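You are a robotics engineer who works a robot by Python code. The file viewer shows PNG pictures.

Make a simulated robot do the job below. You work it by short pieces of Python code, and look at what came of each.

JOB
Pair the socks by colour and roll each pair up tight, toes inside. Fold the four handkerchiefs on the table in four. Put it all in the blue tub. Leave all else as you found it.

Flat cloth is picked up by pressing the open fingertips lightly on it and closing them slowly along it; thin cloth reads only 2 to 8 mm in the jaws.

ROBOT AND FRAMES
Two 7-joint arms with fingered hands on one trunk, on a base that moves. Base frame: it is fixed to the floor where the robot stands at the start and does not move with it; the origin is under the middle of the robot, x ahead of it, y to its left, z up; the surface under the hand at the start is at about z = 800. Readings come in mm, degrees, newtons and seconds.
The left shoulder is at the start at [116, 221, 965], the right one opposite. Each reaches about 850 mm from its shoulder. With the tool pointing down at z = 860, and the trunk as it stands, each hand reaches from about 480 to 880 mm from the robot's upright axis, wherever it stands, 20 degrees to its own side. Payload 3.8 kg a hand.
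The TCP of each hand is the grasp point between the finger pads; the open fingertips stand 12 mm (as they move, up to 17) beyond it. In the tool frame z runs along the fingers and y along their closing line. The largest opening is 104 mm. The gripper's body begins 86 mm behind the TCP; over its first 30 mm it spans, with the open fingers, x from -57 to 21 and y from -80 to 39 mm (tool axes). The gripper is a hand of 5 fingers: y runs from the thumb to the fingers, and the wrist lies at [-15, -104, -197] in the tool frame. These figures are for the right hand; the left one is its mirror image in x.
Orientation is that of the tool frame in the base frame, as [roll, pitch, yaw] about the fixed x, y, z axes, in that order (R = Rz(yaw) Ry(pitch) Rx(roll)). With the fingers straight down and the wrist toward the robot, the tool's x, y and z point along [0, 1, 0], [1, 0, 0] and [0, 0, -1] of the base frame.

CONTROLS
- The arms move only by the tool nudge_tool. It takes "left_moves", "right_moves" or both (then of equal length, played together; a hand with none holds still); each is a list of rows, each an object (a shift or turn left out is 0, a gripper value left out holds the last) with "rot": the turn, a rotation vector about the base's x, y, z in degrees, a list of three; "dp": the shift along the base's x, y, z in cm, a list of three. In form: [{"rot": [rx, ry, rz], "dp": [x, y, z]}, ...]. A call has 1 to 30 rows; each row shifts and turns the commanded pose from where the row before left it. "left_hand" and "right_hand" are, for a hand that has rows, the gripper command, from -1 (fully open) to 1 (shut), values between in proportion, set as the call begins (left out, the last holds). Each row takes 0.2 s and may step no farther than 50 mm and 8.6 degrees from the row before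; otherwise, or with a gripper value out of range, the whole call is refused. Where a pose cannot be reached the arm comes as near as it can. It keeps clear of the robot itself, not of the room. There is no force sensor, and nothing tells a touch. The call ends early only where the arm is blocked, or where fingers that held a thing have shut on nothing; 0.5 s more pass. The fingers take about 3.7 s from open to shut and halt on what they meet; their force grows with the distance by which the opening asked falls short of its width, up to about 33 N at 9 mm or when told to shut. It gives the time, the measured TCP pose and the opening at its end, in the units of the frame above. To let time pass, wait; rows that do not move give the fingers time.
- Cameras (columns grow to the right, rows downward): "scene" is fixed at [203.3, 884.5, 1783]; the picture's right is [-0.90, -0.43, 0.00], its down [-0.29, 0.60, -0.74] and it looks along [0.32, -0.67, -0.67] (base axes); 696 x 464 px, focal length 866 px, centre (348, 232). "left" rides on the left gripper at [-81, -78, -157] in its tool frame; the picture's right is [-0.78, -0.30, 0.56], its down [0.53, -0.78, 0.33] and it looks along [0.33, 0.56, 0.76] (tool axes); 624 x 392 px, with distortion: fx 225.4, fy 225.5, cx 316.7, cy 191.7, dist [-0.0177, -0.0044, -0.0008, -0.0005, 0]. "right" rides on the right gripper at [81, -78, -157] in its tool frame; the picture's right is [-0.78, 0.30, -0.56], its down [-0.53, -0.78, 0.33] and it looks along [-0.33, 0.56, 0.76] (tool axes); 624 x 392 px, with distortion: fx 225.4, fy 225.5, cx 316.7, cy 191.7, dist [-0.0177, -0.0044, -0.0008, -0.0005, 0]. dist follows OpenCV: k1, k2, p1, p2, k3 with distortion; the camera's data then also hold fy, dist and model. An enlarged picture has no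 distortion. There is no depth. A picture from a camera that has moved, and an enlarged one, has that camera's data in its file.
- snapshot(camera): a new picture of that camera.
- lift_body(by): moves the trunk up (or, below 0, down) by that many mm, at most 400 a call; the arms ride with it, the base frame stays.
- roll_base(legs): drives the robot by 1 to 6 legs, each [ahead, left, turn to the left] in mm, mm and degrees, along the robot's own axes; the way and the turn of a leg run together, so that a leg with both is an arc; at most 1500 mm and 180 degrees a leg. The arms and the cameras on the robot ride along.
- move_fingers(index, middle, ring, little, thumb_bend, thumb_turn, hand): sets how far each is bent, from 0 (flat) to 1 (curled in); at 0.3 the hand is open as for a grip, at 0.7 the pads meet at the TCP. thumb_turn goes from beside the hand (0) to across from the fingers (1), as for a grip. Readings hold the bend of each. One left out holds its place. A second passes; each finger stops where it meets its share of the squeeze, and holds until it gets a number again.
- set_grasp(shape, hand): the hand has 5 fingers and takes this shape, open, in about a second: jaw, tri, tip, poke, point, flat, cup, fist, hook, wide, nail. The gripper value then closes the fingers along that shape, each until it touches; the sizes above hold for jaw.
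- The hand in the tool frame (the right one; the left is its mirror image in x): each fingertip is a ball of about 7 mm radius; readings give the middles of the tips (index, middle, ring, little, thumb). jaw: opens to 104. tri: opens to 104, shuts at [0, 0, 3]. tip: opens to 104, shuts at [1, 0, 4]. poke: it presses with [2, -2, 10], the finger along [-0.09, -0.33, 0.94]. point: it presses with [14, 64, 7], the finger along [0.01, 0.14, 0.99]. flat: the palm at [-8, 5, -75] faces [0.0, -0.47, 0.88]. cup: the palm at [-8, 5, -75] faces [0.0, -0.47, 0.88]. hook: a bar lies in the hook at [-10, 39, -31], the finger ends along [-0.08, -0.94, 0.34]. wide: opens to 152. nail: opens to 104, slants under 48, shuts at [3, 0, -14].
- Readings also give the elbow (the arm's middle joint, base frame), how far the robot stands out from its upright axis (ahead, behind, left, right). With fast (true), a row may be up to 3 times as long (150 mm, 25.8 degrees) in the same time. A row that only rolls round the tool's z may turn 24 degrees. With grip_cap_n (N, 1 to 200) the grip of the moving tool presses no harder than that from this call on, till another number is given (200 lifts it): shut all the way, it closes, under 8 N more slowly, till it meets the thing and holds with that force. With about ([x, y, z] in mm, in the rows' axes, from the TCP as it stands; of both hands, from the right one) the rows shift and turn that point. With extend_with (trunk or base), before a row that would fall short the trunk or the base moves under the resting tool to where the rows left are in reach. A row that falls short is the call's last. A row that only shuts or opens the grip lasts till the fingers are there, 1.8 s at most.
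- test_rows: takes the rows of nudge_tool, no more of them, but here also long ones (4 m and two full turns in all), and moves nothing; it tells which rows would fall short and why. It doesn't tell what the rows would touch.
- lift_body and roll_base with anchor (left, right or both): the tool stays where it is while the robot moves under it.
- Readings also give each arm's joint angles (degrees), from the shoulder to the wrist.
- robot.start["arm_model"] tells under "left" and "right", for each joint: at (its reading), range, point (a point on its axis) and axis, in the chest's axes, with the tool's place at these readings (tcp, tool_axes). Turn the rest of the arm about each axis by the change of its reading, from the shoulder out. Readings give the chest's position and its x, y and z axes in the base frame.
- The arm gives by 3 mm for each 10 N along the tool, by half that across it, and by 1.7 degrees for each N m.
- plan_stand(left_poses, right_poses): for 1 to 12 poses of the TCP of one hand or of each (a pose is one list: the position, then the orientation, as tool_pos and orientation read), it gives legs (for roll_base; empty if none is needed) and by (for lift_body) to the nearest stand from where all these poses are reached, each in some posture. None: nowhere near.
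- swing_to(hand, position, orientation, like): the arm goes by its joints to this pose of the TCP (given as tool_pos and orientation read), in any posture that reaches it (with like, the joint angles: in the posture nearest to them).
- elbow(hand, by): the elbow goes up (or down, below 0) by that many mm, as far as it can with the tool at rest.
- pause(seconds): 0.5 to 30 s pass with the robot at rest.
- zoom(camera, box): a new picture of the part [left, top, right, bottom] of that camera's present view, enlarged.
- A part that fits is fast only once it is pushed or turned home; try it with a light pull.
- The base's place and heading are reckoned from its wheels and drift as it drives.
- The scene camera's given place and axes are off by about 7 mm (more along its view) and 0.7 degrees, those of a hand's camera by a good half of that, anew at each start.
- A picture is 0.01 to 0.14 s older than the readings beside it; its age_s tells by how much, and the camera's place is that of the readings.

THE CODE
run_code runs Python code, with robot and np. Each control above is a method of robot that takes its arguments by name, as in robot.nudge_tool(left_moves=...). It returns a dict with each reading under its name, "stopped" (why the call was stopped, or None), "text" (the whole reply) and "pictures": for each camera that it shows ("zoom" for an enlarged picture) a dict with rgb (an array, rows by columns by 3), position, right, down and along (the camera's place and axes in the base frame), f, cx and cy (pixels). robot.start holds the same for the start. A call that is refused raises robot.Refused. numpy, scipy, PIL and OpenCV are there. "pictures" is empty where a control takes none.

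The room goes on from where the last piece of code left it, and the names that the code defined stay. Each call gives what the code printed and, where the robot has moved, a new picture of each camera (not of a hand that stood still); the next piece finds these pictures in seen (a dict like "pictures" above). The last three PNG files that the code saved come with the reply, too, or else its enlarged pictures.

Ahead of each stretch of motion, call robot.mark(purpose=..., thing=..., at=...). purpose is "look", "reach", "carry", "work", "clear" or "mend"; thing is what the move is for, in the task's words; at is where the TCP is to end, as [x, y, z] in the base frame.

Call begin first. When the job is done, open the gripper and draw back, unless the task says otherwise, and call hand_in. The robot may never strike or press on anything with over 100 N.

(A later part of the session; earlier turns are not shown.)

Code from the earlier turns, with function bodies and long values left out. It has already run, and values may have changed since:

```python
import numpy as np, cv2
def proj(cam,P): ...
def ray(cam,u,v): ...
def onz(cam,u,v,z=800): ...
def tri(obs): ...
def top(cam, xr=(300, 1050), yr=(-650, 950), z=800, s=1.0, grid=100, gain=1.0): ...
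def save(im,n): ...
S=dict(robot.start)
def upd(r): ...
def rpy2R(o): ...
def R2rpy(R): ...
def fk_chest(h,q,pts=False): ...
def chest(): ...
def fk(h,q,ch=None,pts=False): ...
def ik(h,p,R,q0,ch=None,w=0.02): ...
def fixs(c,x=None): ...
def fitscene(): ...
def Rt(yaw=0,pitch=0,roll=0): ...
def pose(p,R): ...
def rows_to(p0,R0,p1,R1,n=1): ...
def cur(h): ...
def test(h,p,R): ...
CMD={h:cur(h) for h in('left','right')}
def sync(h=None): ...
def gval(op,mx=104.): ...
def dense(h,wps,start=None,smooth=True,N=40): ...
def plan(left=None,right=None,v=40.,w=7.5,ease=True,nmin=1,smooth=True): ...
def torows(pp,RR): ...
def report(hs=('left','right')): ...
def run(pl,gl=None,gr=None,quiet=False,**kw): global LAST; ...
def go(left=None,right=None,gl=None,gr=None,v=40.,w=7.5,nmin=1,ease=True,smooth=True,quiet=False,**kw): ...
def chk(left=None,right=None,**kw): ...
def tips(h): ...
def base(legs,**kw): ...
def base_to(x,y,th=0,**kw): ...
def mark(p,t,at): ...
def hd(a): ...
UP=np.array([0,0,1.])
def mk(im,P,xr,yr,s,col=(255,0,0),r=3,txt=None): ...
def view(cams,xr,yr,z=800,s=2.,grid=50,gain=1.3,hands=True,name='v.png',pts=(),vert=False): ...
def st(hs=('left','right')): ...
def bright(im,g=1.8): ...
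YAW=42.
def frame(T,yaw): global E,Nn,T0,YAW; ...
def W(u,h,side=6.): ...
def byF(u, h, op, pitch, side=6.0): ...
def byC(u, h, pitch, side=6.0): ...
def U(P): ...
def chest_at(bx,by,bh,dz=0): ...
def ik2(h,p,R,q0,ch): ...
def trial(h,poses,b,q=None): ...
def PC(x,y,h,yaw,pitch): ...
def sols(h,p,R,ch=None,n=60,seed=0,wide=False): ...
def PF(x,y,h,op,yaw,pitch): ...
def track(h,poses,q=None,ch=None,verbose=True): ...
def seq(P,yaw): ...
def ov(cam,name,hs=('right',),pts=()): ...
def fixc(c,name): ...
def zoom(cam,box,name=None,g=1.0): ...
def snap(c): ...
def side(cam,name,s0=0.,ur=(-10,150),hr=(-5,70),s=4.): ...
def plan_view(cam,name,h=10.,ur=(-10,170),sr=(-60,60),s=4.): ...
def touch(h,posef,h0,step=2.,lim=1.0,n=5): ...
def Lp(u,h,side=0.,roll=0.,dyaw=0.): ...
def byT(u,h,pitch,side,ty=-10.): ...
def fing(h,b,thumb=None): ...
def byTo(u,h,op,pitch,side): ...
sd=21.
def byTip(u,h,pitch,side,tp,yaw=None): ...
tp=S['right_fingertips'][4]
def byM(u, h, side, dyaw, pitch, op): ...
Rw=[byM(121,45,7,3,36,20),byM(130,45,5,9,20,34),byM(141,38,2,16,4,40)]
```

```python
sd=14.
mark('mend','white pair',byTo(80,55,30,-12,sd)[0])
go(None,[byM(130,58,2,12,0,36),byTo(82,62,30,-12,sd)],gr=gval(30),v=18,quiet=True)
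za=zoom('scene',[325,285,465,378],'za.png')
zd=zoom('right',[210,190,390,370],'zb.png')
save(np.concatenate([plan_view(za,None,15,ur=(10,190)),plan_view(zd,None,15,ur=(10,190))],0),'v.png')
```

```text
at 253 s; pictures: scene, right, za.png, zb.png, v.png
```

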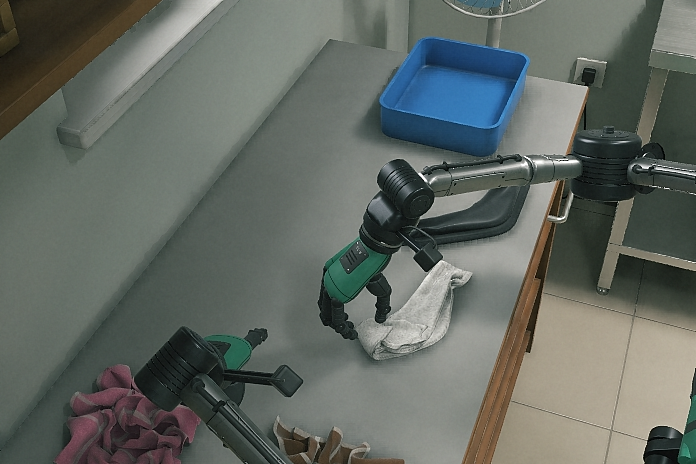

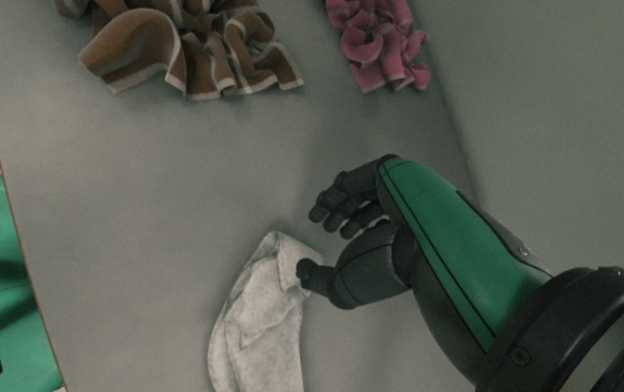

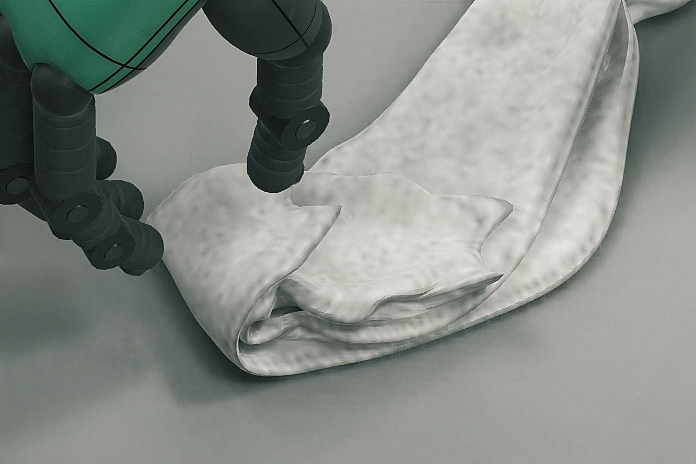

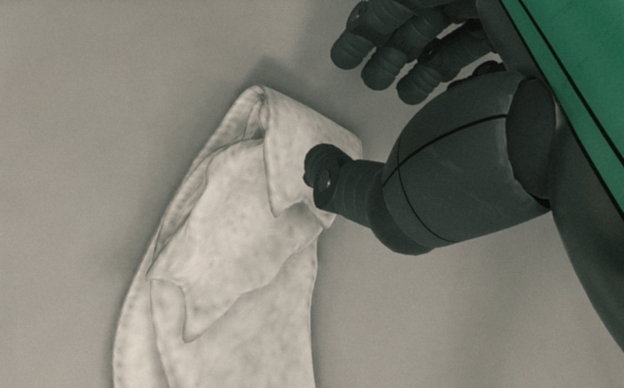

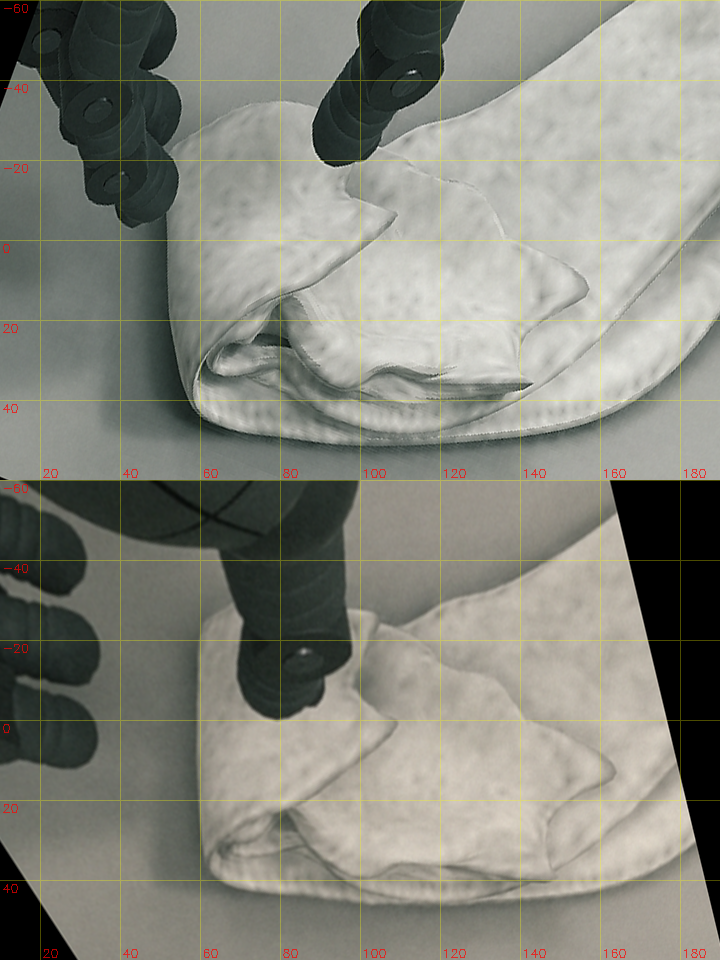

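```python
sd=8.
mark('work','white pair',byC(130,36,43,sd)[0])
go(None,[byF(43,30,28,-13,sd),byF(43,4.5,28,-14,sd)],v=14,quiet=True); print([U(t) for t in tips('right')])
go(None,[byF(68,4.5,0,-30,sd)],gr=1,nmin=8,ease=False,quiet=True); print([U(t) for t in tips('right')],S['right_opening'])
za=zoom('scene',[335,285,465,372],'za.png')
Rw=[byC(82,32,-2,sd),byC(105,45,24,sd+2),byC(129,38,43,sd+3)]
if chk(None,Rw): go(None,Rw,v=10,w=7)
zb=zoom('scene',[355,275,485,362],'zb.png')
zc=zoom('left',[350,20,450,105],'zc.png')
```

```text
[array([42.1, 12.2,  4.2]), array([41. , -4.4,  6.3]), array([ 41.2, -20.7,   8.5]), array([ 34.9, -36.5,  19.7]), array([85.1,  6.3, 16.6])]
[array([68.4, 14. ,  6.7]), array([69.6, -4.6,  6.5]), array([ 71.3, -21. ,  12.9]), array([ 63.2, -35.3,  23.7]), array([82.8,  6.4, 13.9])] 0.0
11 rows: every row is in reach
right fingertips at the last pose, as now bent (base frame): [[510.0, 77.0, 838.0], [523.0, 64.0, 837.0], [530.0, 49.0, 837.0], [536.0, 33.0, 848.0], [508.0, 64.0, 828.0]]
right: tcp [509.6  66.5 837.7] err [ 0.5 -1.7 -0.2] rot [-0.1 -0.  -0.2] open 0.0 elbow [ 141. -325.  951.] q [ 36  58 -50 117  42  -6  13]
at 259 s; pictures: scene, right, za.png, zb.png, zc.png
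```

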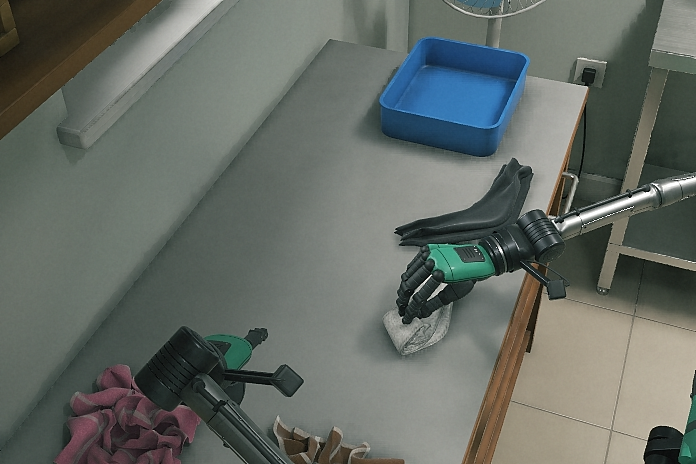

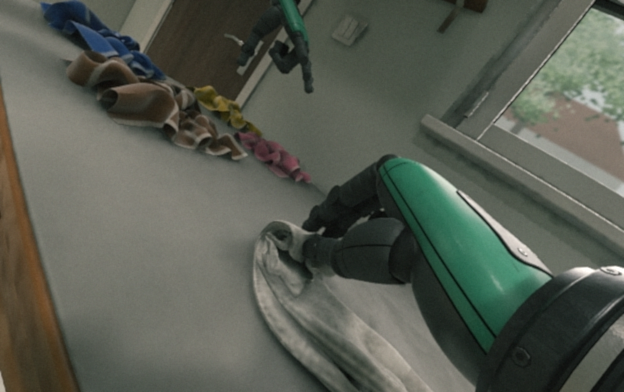

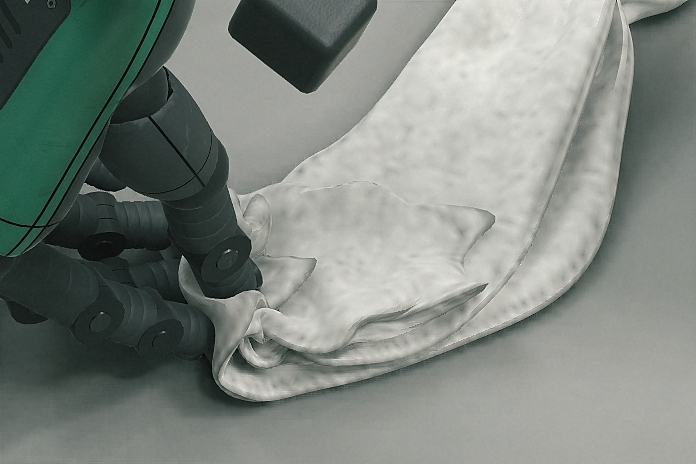

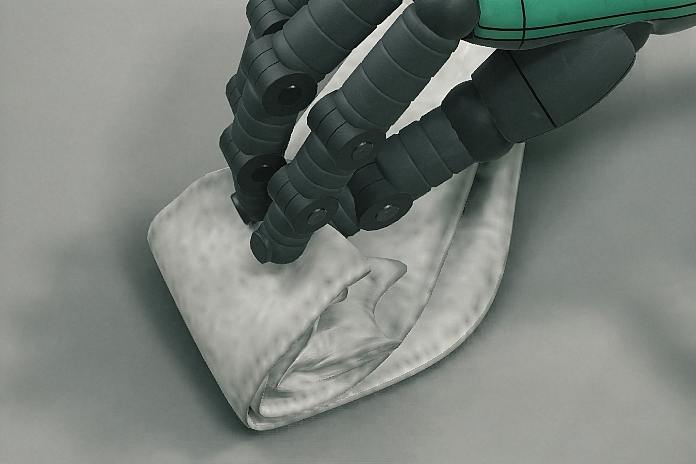

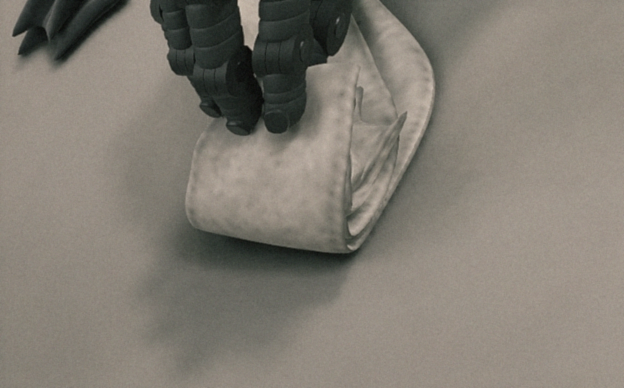

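```python
sd=11.
mark('work','white pair',byF(128,24,30,-12,sd)[0])
go(None,[byF(127,38,8,28,sd),byF(128,32,20,6,sd),byF(128,23,30,-14,sd)],gr=gval(30),v=7,w=7,quiet=True); st(['right']); print([U(t) for t in tips('right')])
zb=zoom('scene',[355,275,485,362],'zb.png')
zd=zoom('right',[220,170,380,330],'za.png')
save(np.concatenate([plan_view(zb,None,20,ur=(60,240),sr=(-80,60)),plan_view(zd,None,20,ur=(60,240),sr=(-80,60))],0),'v.png')
```

```text
right cmd z 829.2 err [ 0.9 -1.9 -0.8] rot [ 0.1  0.1 -0.2] tipz [819.  820.2 824.2 834.4 831. ] open 31.2 [0.58, 0.58, 0.59, 0.58, 0.58, 1.0]
[array([128.5,  15.4,  22. ]), array([128.4,  -1.6,  23.2]), array([127.9, -19.2,  27.2]), array([123.1, -33. ,  37.4]), array([172.1,   8.7,  34. ])]
at 262 s; pictures: scene, right, zb.png, za.png, v.png
```

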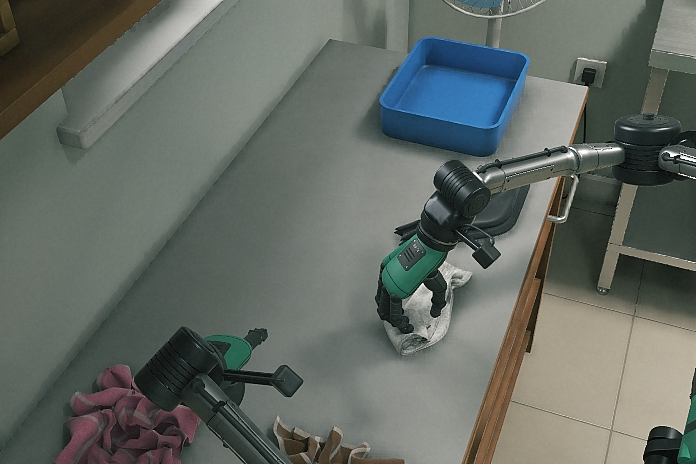

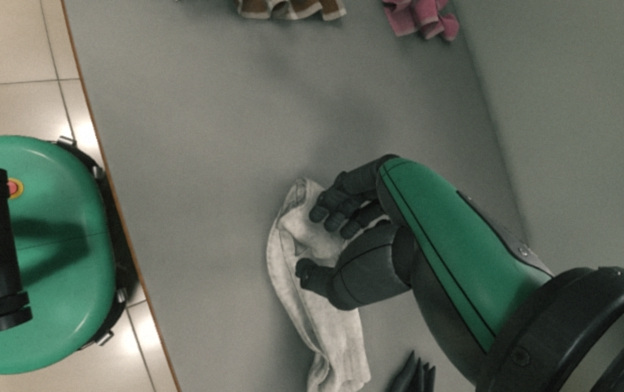

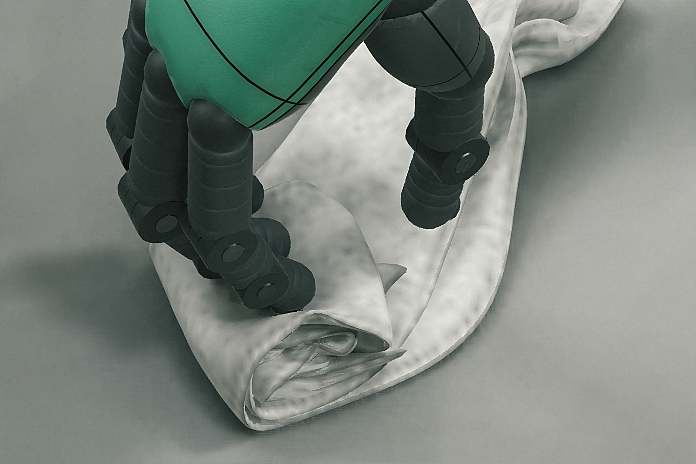

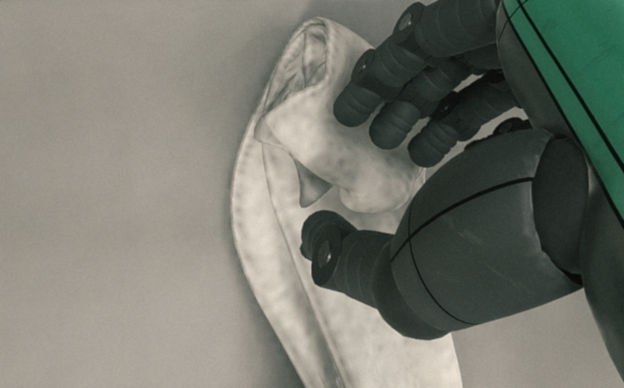

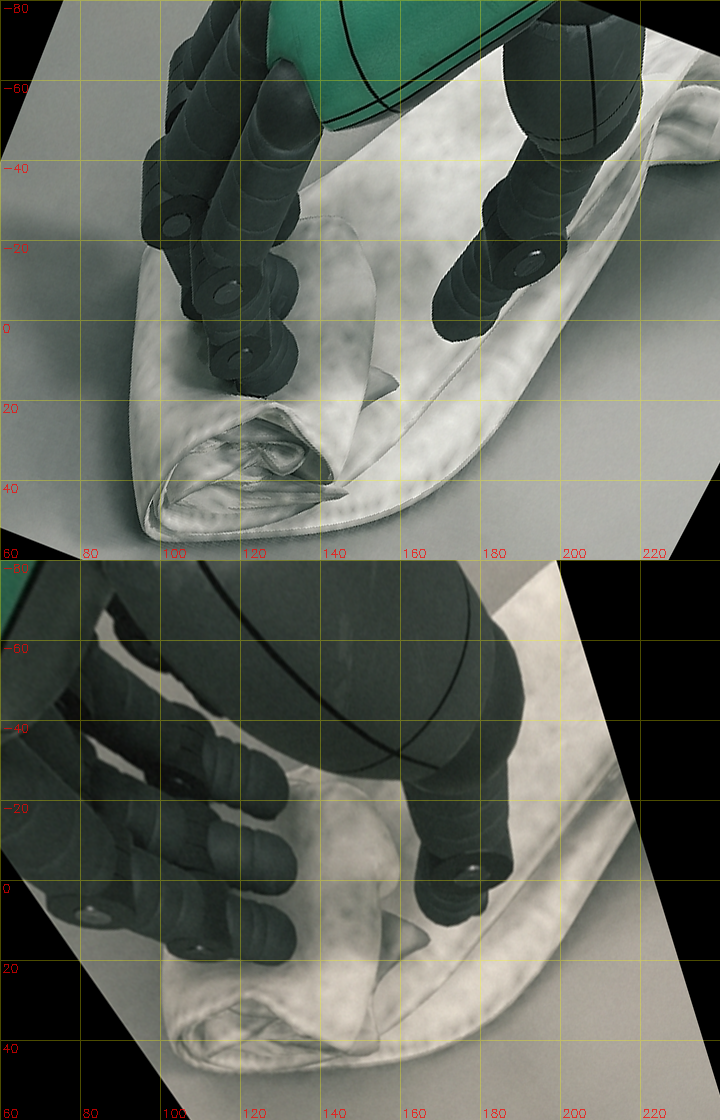

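```python
mark('work','white pair',byT(126,24,20,9,-10)[0])
go(None,[byF(127,33,16,-16,sd),byF(125,42,6,-8,sd)],gr=gval(6),v=6,nmin=5,quiet=True); print([U(t) for t in tips('right')])
zb=zoom('scene',[355,275,485,362],'zb.png')
zc=zoom('left',[350,20,450,105],'zc.png')
```

```text
[array([126.7,  15.1,  42.5]), array([126. ,  -1.5,  41.4]), array([127.2, -18. ,  45.4]), array([123.6, -33.7,  57.6]), array([142.2,   9.3,  46.2])]
at 263 s; pictures: scene, right, zb.png, zc.png
```

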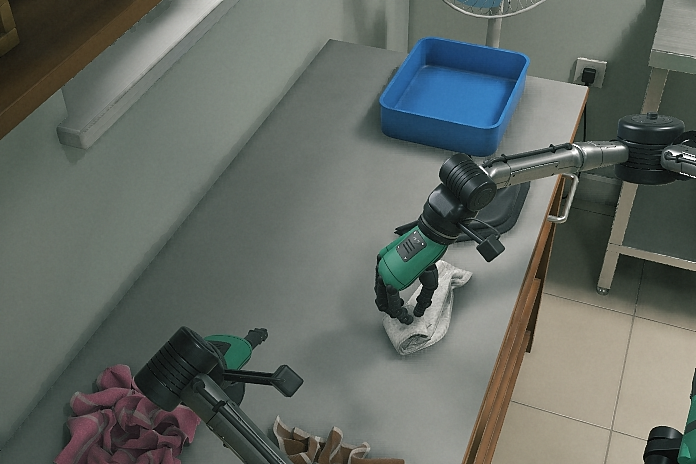

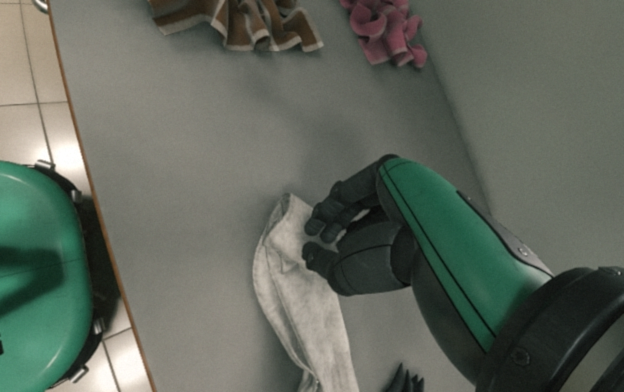

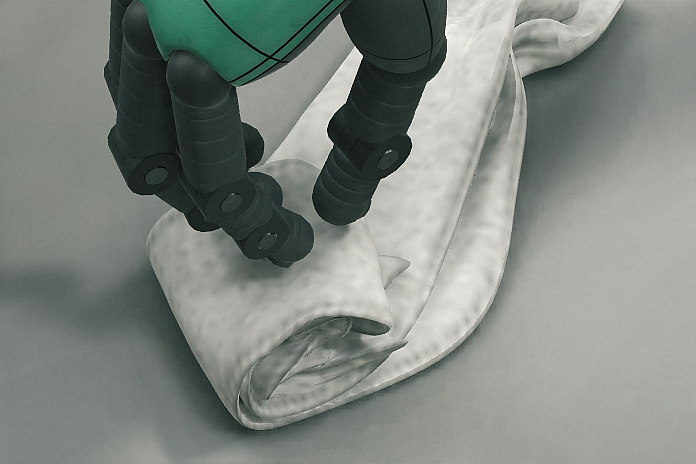

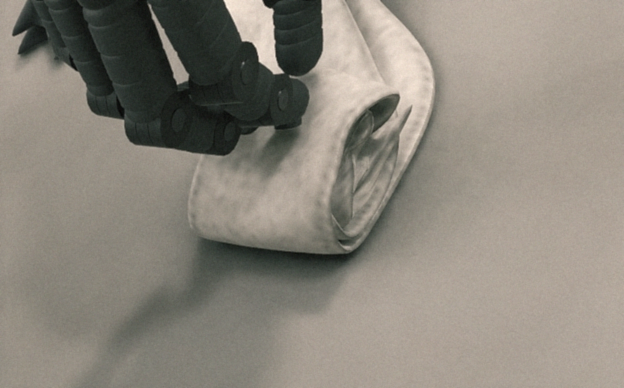

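```python
def byX(u,h,side,dyaw,pitch):
    R=Rt(YAW+dyaw,pitch); return (W(u,h,side)-R@np.array([0,0,4.]),R)
sd=13.
mark('work','white pair',byX(168,48,-8,46,40)[0])
go(None,[byF(112,54,14,-10,sd),byF(80,48,32,-16,sd)],gr=gval(33),v=12,nmin=4,quiet=True)
zc=zoom('left',[350,20,450,105],'zc.png')
go(None,[byF(81,4.5,32,-19,sd)],v=14,quiet=True); print([U(t) for t in tips('right')])
go(None,[byF(110,4.5,0,-34,sd)],gr=1,nmin=8,ease=False,quiet=True); print([U(t) for t in tips('right')],S['right_opening'])
za=zoom('scene',[355,275,485,362],'za.png')
Rw=[byX(126,42,12,10,-4),byX(146,57,5,28,22),byX(168,50,-8,46,40)]
if chk(None,Rw): go(None,Rw,v=10,w=7)
zb=zoom('scene',[370,255,500,342],'zb.png')
```

```text
[array([79.8, 16.8,  5.7]), array([79.6,  0.1,  5.7]), array([ 79.1, -16. ,   9.5]), array([ 73.2, -31.5,  19.7]), array([125.9,  11.3,  22.4])]
[array([112.6,  19.2,   8.6]), array([111.4,   1.2,   7.5]), array([113.1, -16.1,  13.8]), array([103.5, -31.8,  22.7]), array([122.8,  11.6,  15.8])] 0.0
13 rows: every row is in reach
right fingertips at the last pose, as now bent (base frame): [[490.0, 28.0, 848.0], [511.0, 32.0, 850.0], [528.0, 27.0, 849.0], [543.0, 20.0, 861.0], [500.0, 20.0, 840.0]]
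right: tcp [500.   25.2 849.5] err [ 1.6 -0.9 -0.6] rot [ 0.4 -0.1 -0.1] open 0.0 elbow [ 208. -273.  935.] q [ 49  42 -39  81 129 -74 -84]
at 272 s; pictures: scene, right, zc.png, za.png, zb.png
```

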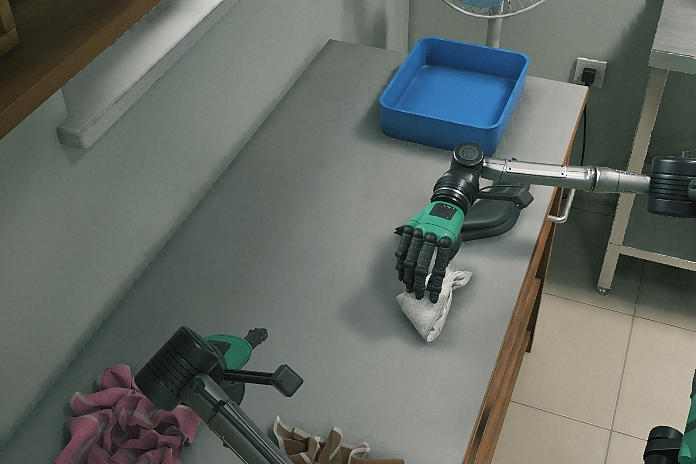

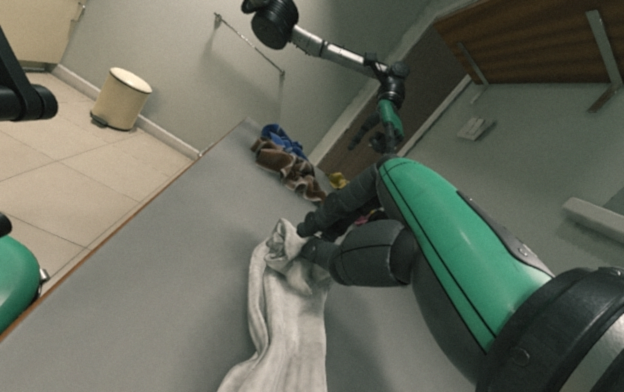

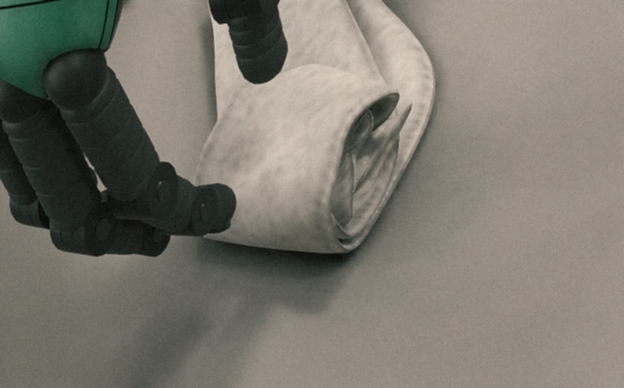

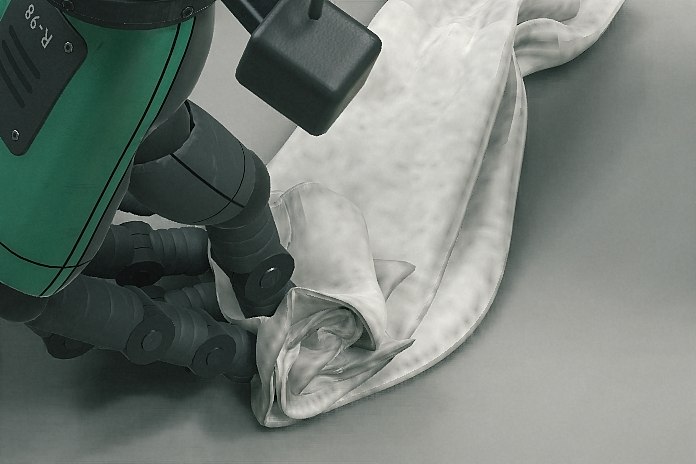

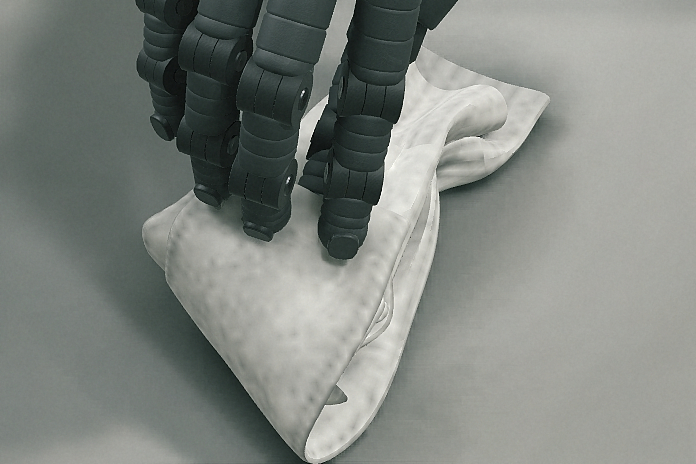

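```python
pc=W(168,0,-8); frame(pc[:2],93.); sd=0.
mark('work','white pair',byF(-2,30,34,-12,sd)[0])
go(None,[byF(-4,47,10,26,sd),byF(-3,39,22,6,sd),byF(-3,28,34,-12,sd)],gr=gval(34),v=7,w=7,quiet=True); print([U(t) for t in tips('right')])
zb=zoom('scene',[370,255,500,342],'zb.png')
go(None,[byF(-4,50,30,-12,sd),byF(-22,66,34,-14,sd)],v=9,quiet=True)
za=zoom('scene',[370,255,500,342],'za.png')
zd=zoom('right',[200,190,380,370])
save(np.concatenate([plan_view(za,None,20,ur=(-70,140),s=3.3),plan_view(zd,None,20,ur=(-70,140),s=3.3)],0),'v.png')
```

```text
[array([-2. ,  5.6, 26.7]), array([ -1.4, -12.1,  27.6]), array([ -3.4, -29.2,  29.4]), array([ -8.4, -44.6,  41.6]), array([46.1, -0.9, 37.8])]
at 277 s; pictures: scene, right, zb.png, za.png, v.png
```

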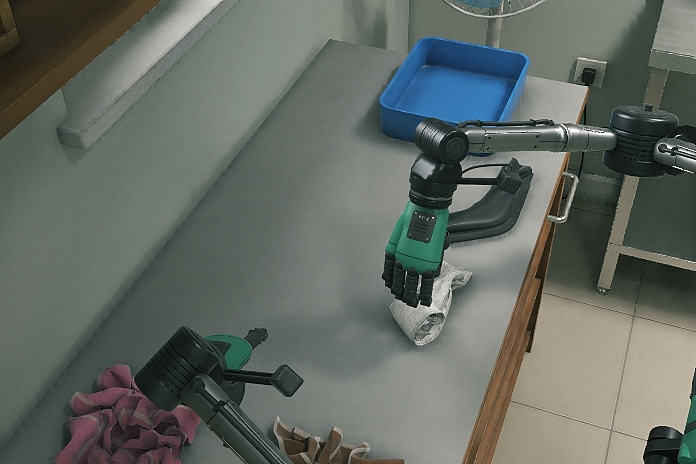

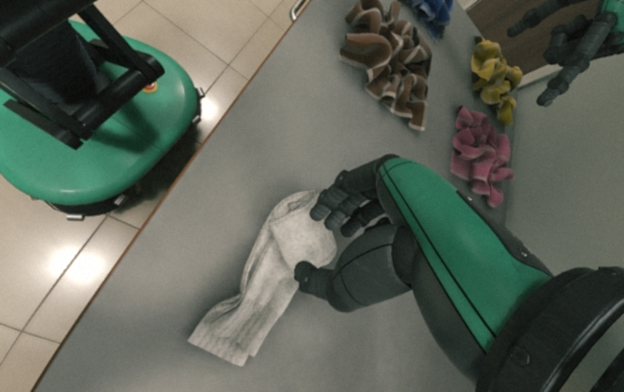

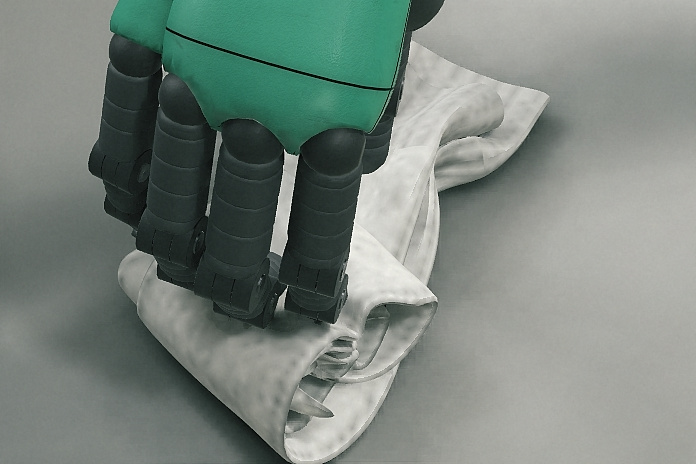

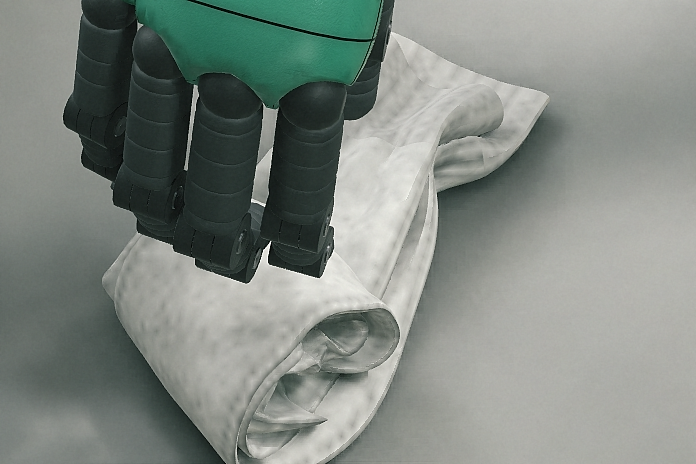

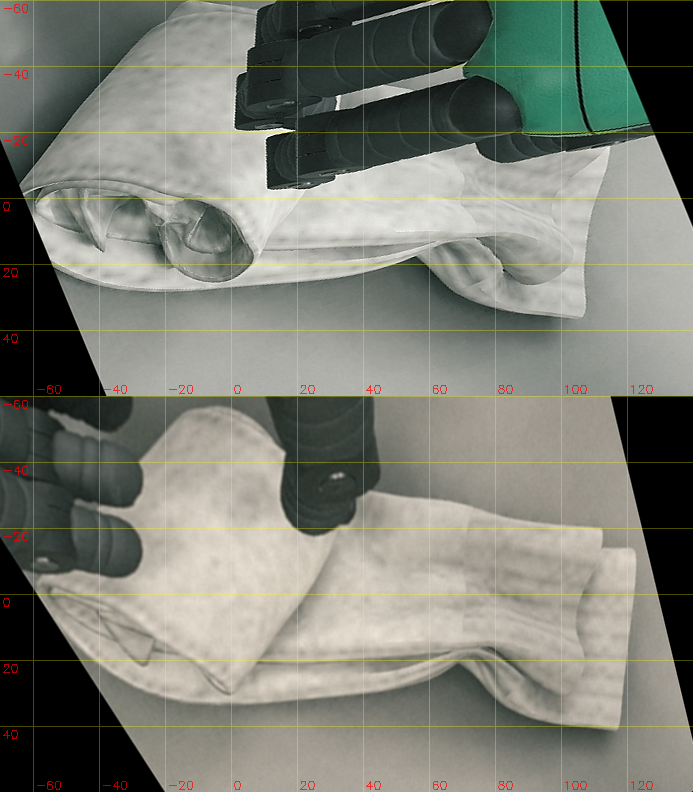

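```python
pc=W(-14,0,-15); land=W(48,0,-1); frame(pc[:2],62.); sd=6.
ul=U(land); print(ul)
mark('work','white pair',byX(ul[0],52,ul[1],40,38)[0])
go(None,[byF(-44,60,38,-18,sd)],gr=gval(38),v=12,w=7,quiet=True)
za=zoom('scene',[360,265,490,352],'za.png')
go(None,[byF(-44,4.5,38,-22,sd)],v=16,quiet=True); print([U(t) for t in tips('right')])
go(None,[byF(-12,4.5,2,-36,sd)],gr=gval(2),nmin=8,ease=False,quiet=True); print([U(t) for t in tips('right')],S['right_opening'])
Rw=[byX(4,44,3,12,-6),byX(ul[0]*.55,60,ul[1]*.45+3,28,20),byX(ul[0],54,ul[1]+4,42,38)]
if chk(None,Rw): go(None,Rw,v=10,w=7)
zb=zoom('scene',[375,235,505,335],'zb.png')
zd=zoom('right',[200,190,380,370],'zc.png')
```

```text
[ 60.4 -19.9   0. ]
[array([-44.3,  10.3,   6.8]), array([-44.9,  -6.9,   5. ]), array([-46.6, -22.5,   7. ]), array([-53. , -38.6,  19.4]), array([ 4.1,  4. , 24.9])]
[array([-12.6,  10.6,   7.2]), array([-11.6,  -6.5,   7.7]), array([ -9.6, -23.8,  14.2]), array([-18.3, -38.6,  22.4]), array([ 5.6,  4.9, 21.1])] 0.8
13 rows: every row is in reach
right fingertips at the last pose, as now bent (base frame): [[494.0, -15.0, 854.0], [509.0, -12.0, 853.0], [527.0, -14.0, 853.0], [543.0, -17.0, 863.0], [503.0, -31.0, 840.0]]
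right: tcp [500.  -21.4 853.1] err [ 1.2 -1.7 -1.1] rot [ 0.1  0.1 -0. ] open 0.0 elbow [ 238. -263.  954.] q [ 58  40 -42  67 130 -92 -89]
at 286 s; pictures: scene, right, za.png, zb.png, zc.png
```

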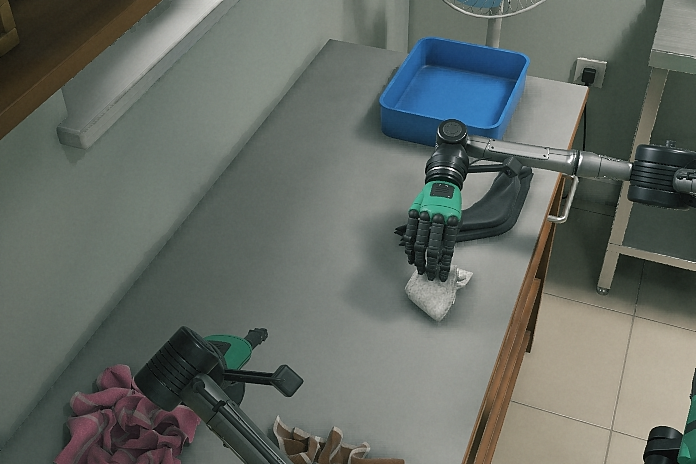

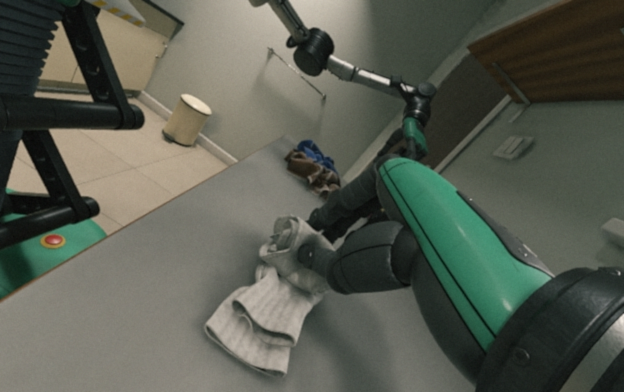

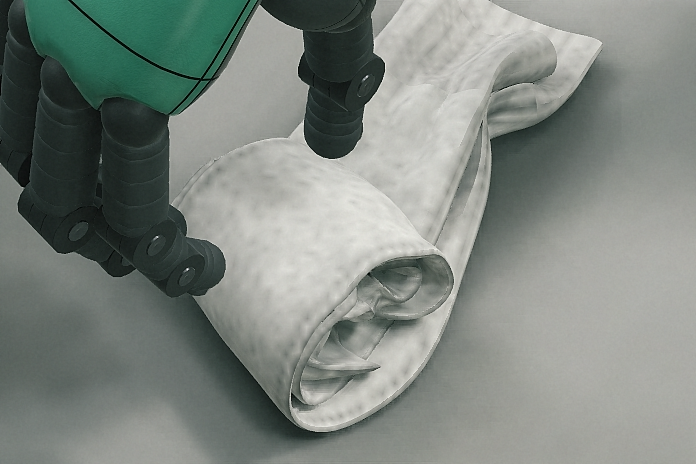

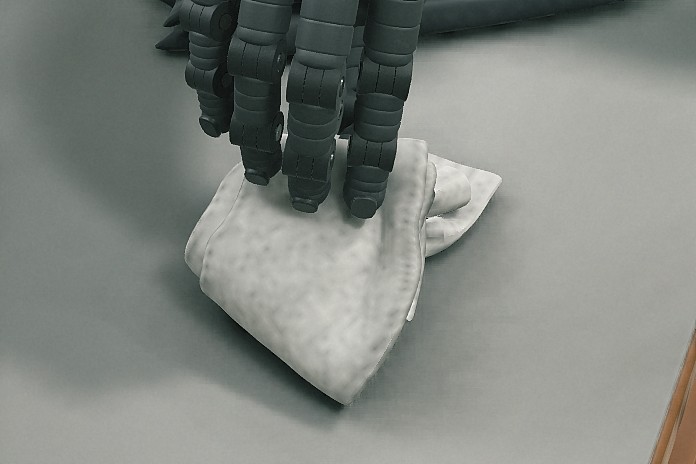

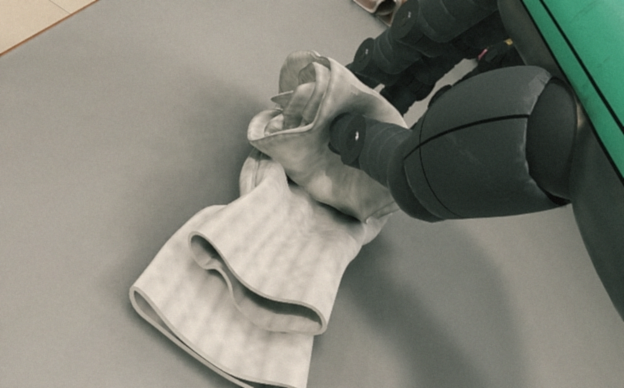

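```python
p=CMD['right'][0]; frame(p[:2],100.); sd=0.
mark('work','white pair',byF(10,34,36,-12,sd)[0])
go(None,[byF(0,53,10,28,sd),byF(6,46,24,8,sd),byF(11,33,38,-12,sd)],gr=gval(38),v=7,w=7,quiet=True); print([U(t) for t in tips('right')])
zb=zoom('scene',[380,235,510,335],'zb.png')
go(None,[byF(10,56,38,-12,sd),byF(-14,74,38,-14,sd)],v=9,quiet=True)
za=zoom('scene',[380,235,510,335],'za.png')
zd=zoom('right',[200,190,380,370],'zc.png')
plan_view(zd,'v.png',25,ur=(-70,110),s=3.3)
```

```text
[array([12.8,  4.8, 33.2]), array([ 12.2, -11.9,  32.2]), array([ 11.8, -27.9,  35.6]), array([  7.5, -44.5,  47.6]), array([64. , -1.3, 44.2])]
at 291 s; pictures: scene, right, za.png, zc.png, v.png
```

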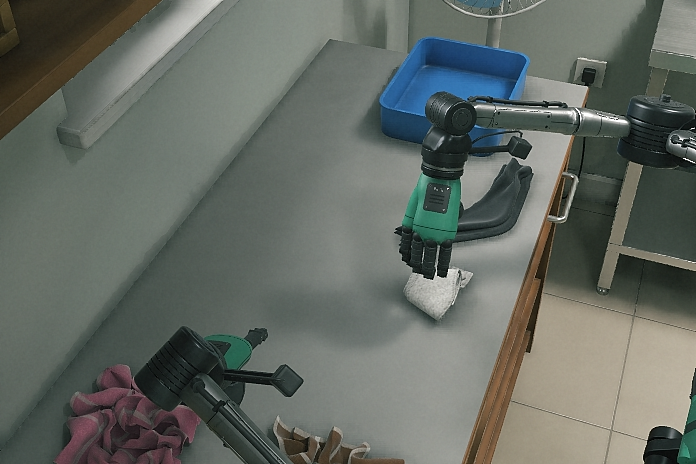

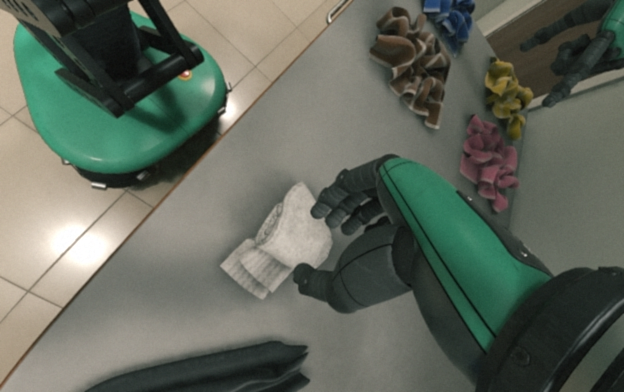

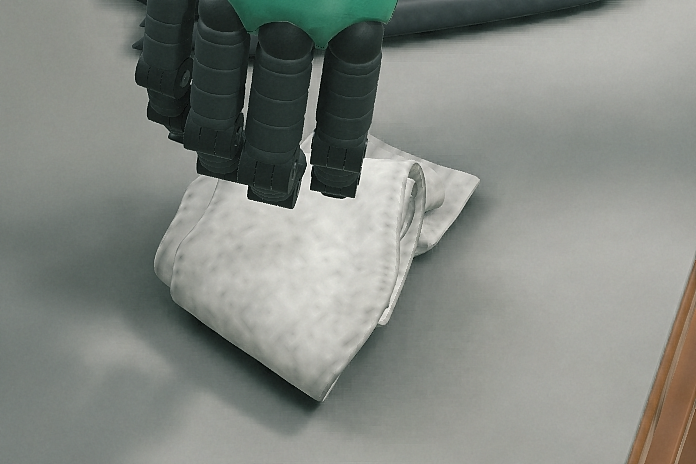

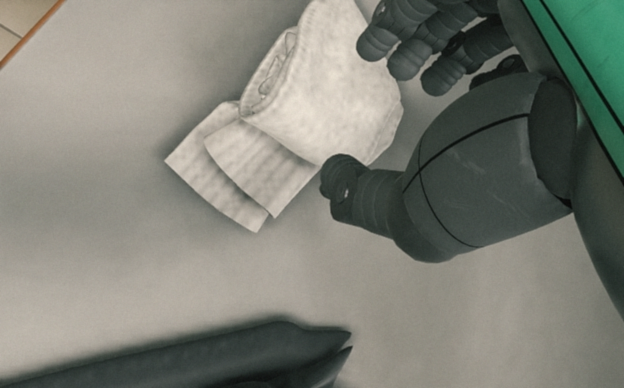

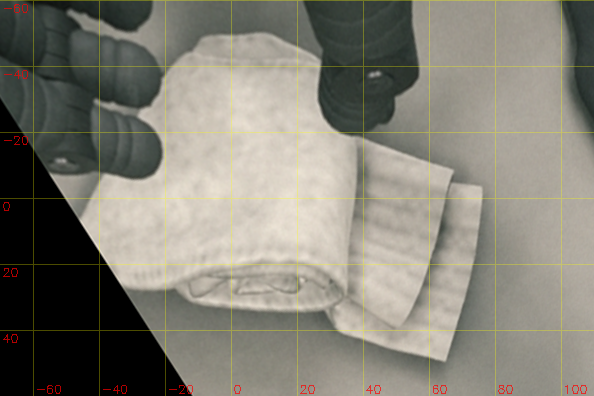

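```python
mark('work','white pair',byX(62,54,10,-2,38)[0])
def byF2(u,h,side,dyaw,pitch,op):
    R=Rt(YAW+dyaw,pitch); return (W(u,h,side)-R@np.array([0,op/2+7,4.]),R)
go(None,[byF2(-56,62,-12,-14,-18,44)],gr=gval(44),v=12,w=7,quiet=True)
go(None,[byF2(-56,4.5,-12,-14,-19,44)],v=16,quiet=True); print([U(t) for t in tips('right')])
go(None,[byF2(-16,4.5,-2,-14,-38,3)],gr=gval(3),nmin=9,ease=False,quiet=True); print([U(t) for t in tips('right')],S['right_opening'])
Rw=[byX(2,44,2,-10,-6),byX(30,62,6,-5,20),byX(58,55,10,-2,38)]
if chk(None,Rw): go(None,Rw,v=10,w=7)
zb=zoom('scene',[385,215,515,315],'zb.png')
zd=zoom('right',[200,190,380,370],'zc.png')
```

```text
[array([-56.1,  -7.1,   5.5]), array([-52.9, -23.2,   5.5]), array([-50.2, -40. ,   9.1]), array([-52.5, -56.2,  20. ]), array([-0.8,  0.2, 26.3])]
[array([-19.4,   0.6,   8.7]), array([-16.5, -15.3,   7. ]), array([-12. , -30.1,  12.8]), array([-16.3, -47.4,  22. ]), array([-4.3, -0.5, 21.2])] 4.9
12 rows: every row is in reach
right fingertips at the last pose, as now bent (base frame): [[493.0, -73.0, 857.0], [510.0, -72.0, 856.0], [527.0, -75.0, 857.0], [543.0, -78.0, 868.0], [502.0, -89.0, 845.0]]
right: tcp [500.  -81.5 854.5] err [ 0.6 -0.5 -0.7] rot [-0.2  0.2  0.2] open 0.0 elbow [ 215. -291.  963.] q [ 56  47 -40  67 133 -92 -91]
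at 300 s; pictures: scene, right, zb.png, zc.png
```

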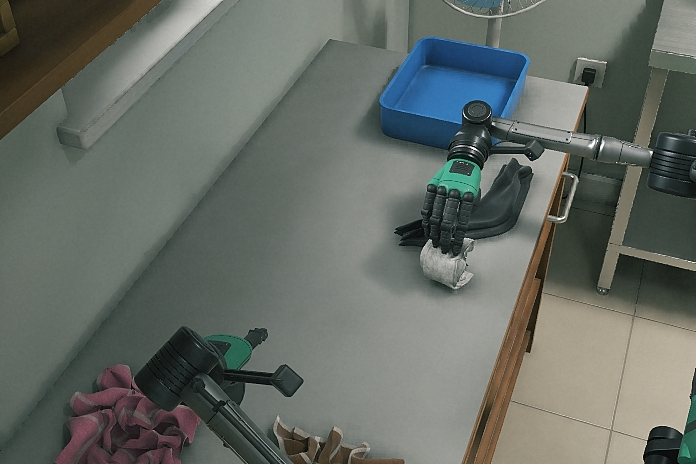

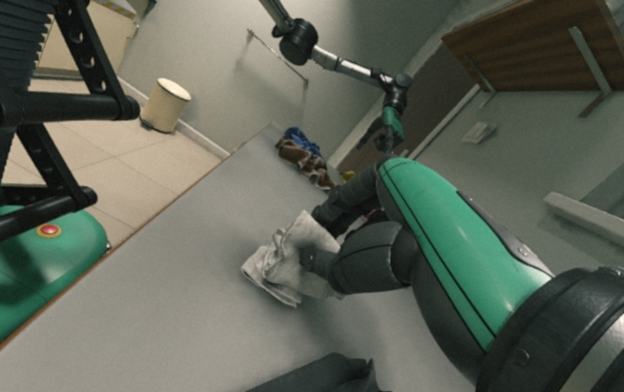

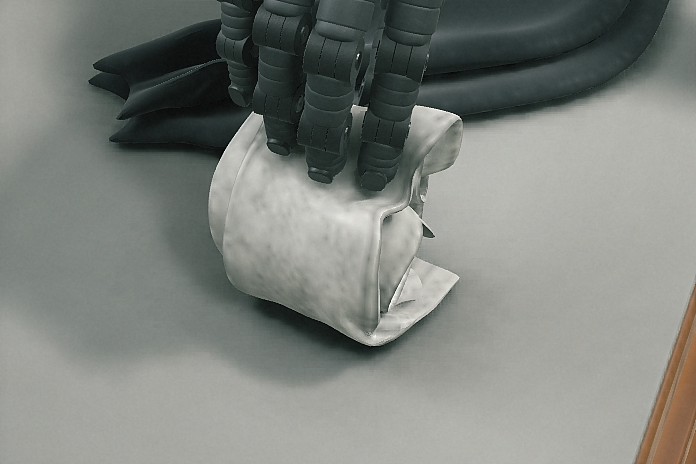

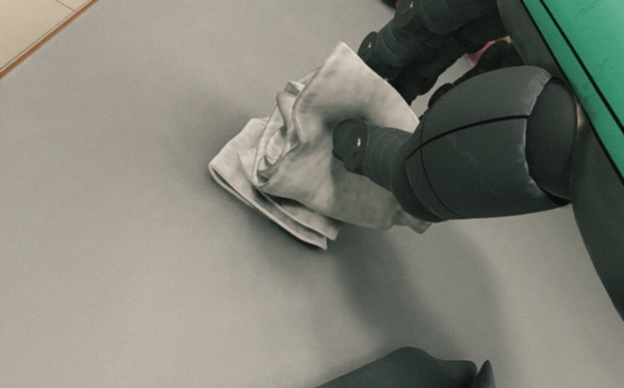

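```python
mark('work','white pair',byF2(64,38,10,-2,-12,42)[0])
go(None,[byF2(56,55,10,-2,28,10),byF2(62,48,10,-2,8,26),byF2(66,36,10,-2,-12,42)],gr=gval(42),v=7,w=7,quiet=True); print([U(t) for t in tips('right')])
go(None,[byF2(65,62,10,-2,-12,44),byF2(30,84,10,-4,-10,70)],gr=gval(70),v=10,quiet=True)
za=zoom('scene',[400,225,500,300],'za.png')
zd=zoom('right',[200,170,360,330],'zc.png')
plan_view(zd,'v.png',30,ur=(-10,150),s=3.5)
```

```text
[array([66.8, 15. , 36.2]), array([67.2, -2.1, 35.9]), array([ 67.4, -18.6,  39.4]), array([ 62.5, -34.4,  50.4]), array([122.7,  10.4,  48.5])]
at 304 s; pictures: scene, right, za.png, zc.png, v.png
```

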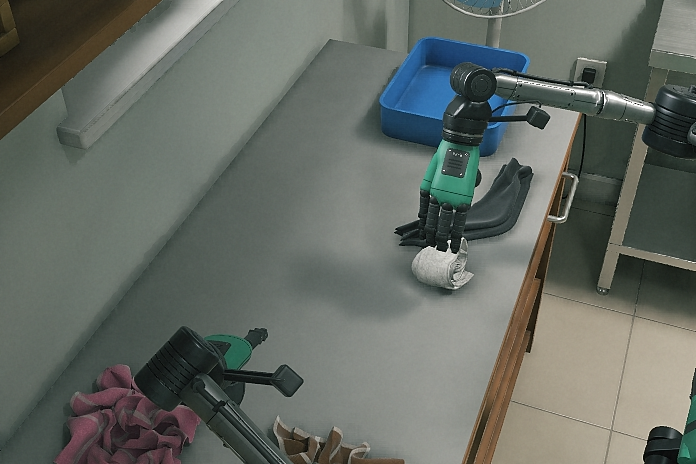

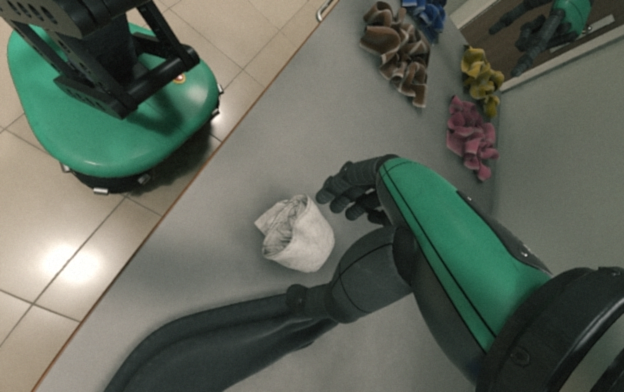

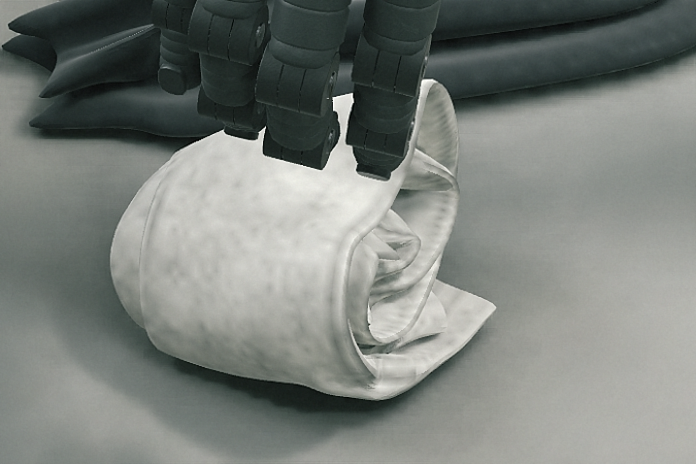

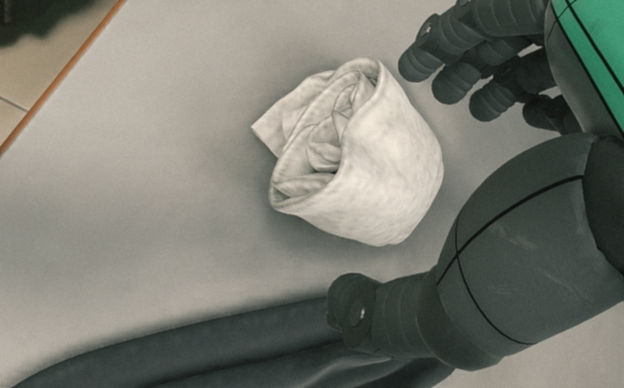

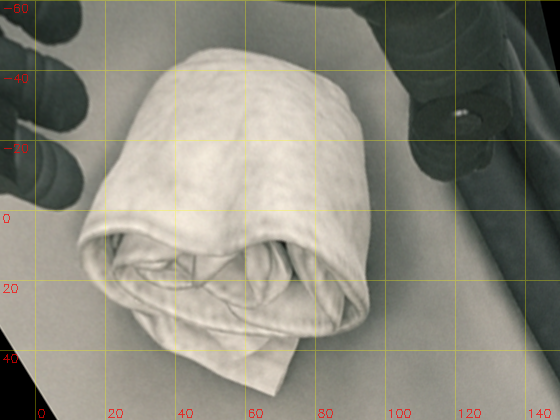

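```python
mark('reach','white roll',byF2(6,5,-2,-4,-20,76)[0])
go(None,[byF2(6,70,-2,-4,-18,78)],gr=gval(78),v=14,quiet=True)
go(None,[byF2(6,5,-2,-4,-19,78)],v=18,quiet=True); print([U(t) for t in tips('right')])
go(None,[byF2(34,5,0,-4,-32,30)],gr=gval(30),nmin=8,ease=False,quiet=True); print([U(t) for t in tips('right')],S['right_opening'])
mark('carry','white roll',[640,-560,900])
p,R=CMD['right']
go(None,[(p+UP*50,None)],v=15,quiet=True)
za=zoom('scene',[400,200,510,290],'za.png')
zd=zoom('right',[220,170,380,330],'zc.png')
```

```text
[array([6.8, 2.9, 6. ]), array([  7. , -14. ,   5.1]), array([  6.7, -29.9,   9.7]), array([  1.8, -46. ,  22.5]), array([93.5,  3.2, 37.1])]
[array([39. ,  5.5,  7.2]), array([ 40.3, -11.6,   8.2]), array([ 42.9, -28. ,  11.9]), array([ 35.7, -43.6,  22.1]), array([65.9,  0.9, 27.4])] 19.8
at 311 s; pictures: scene, right, za.png, zc.png
```

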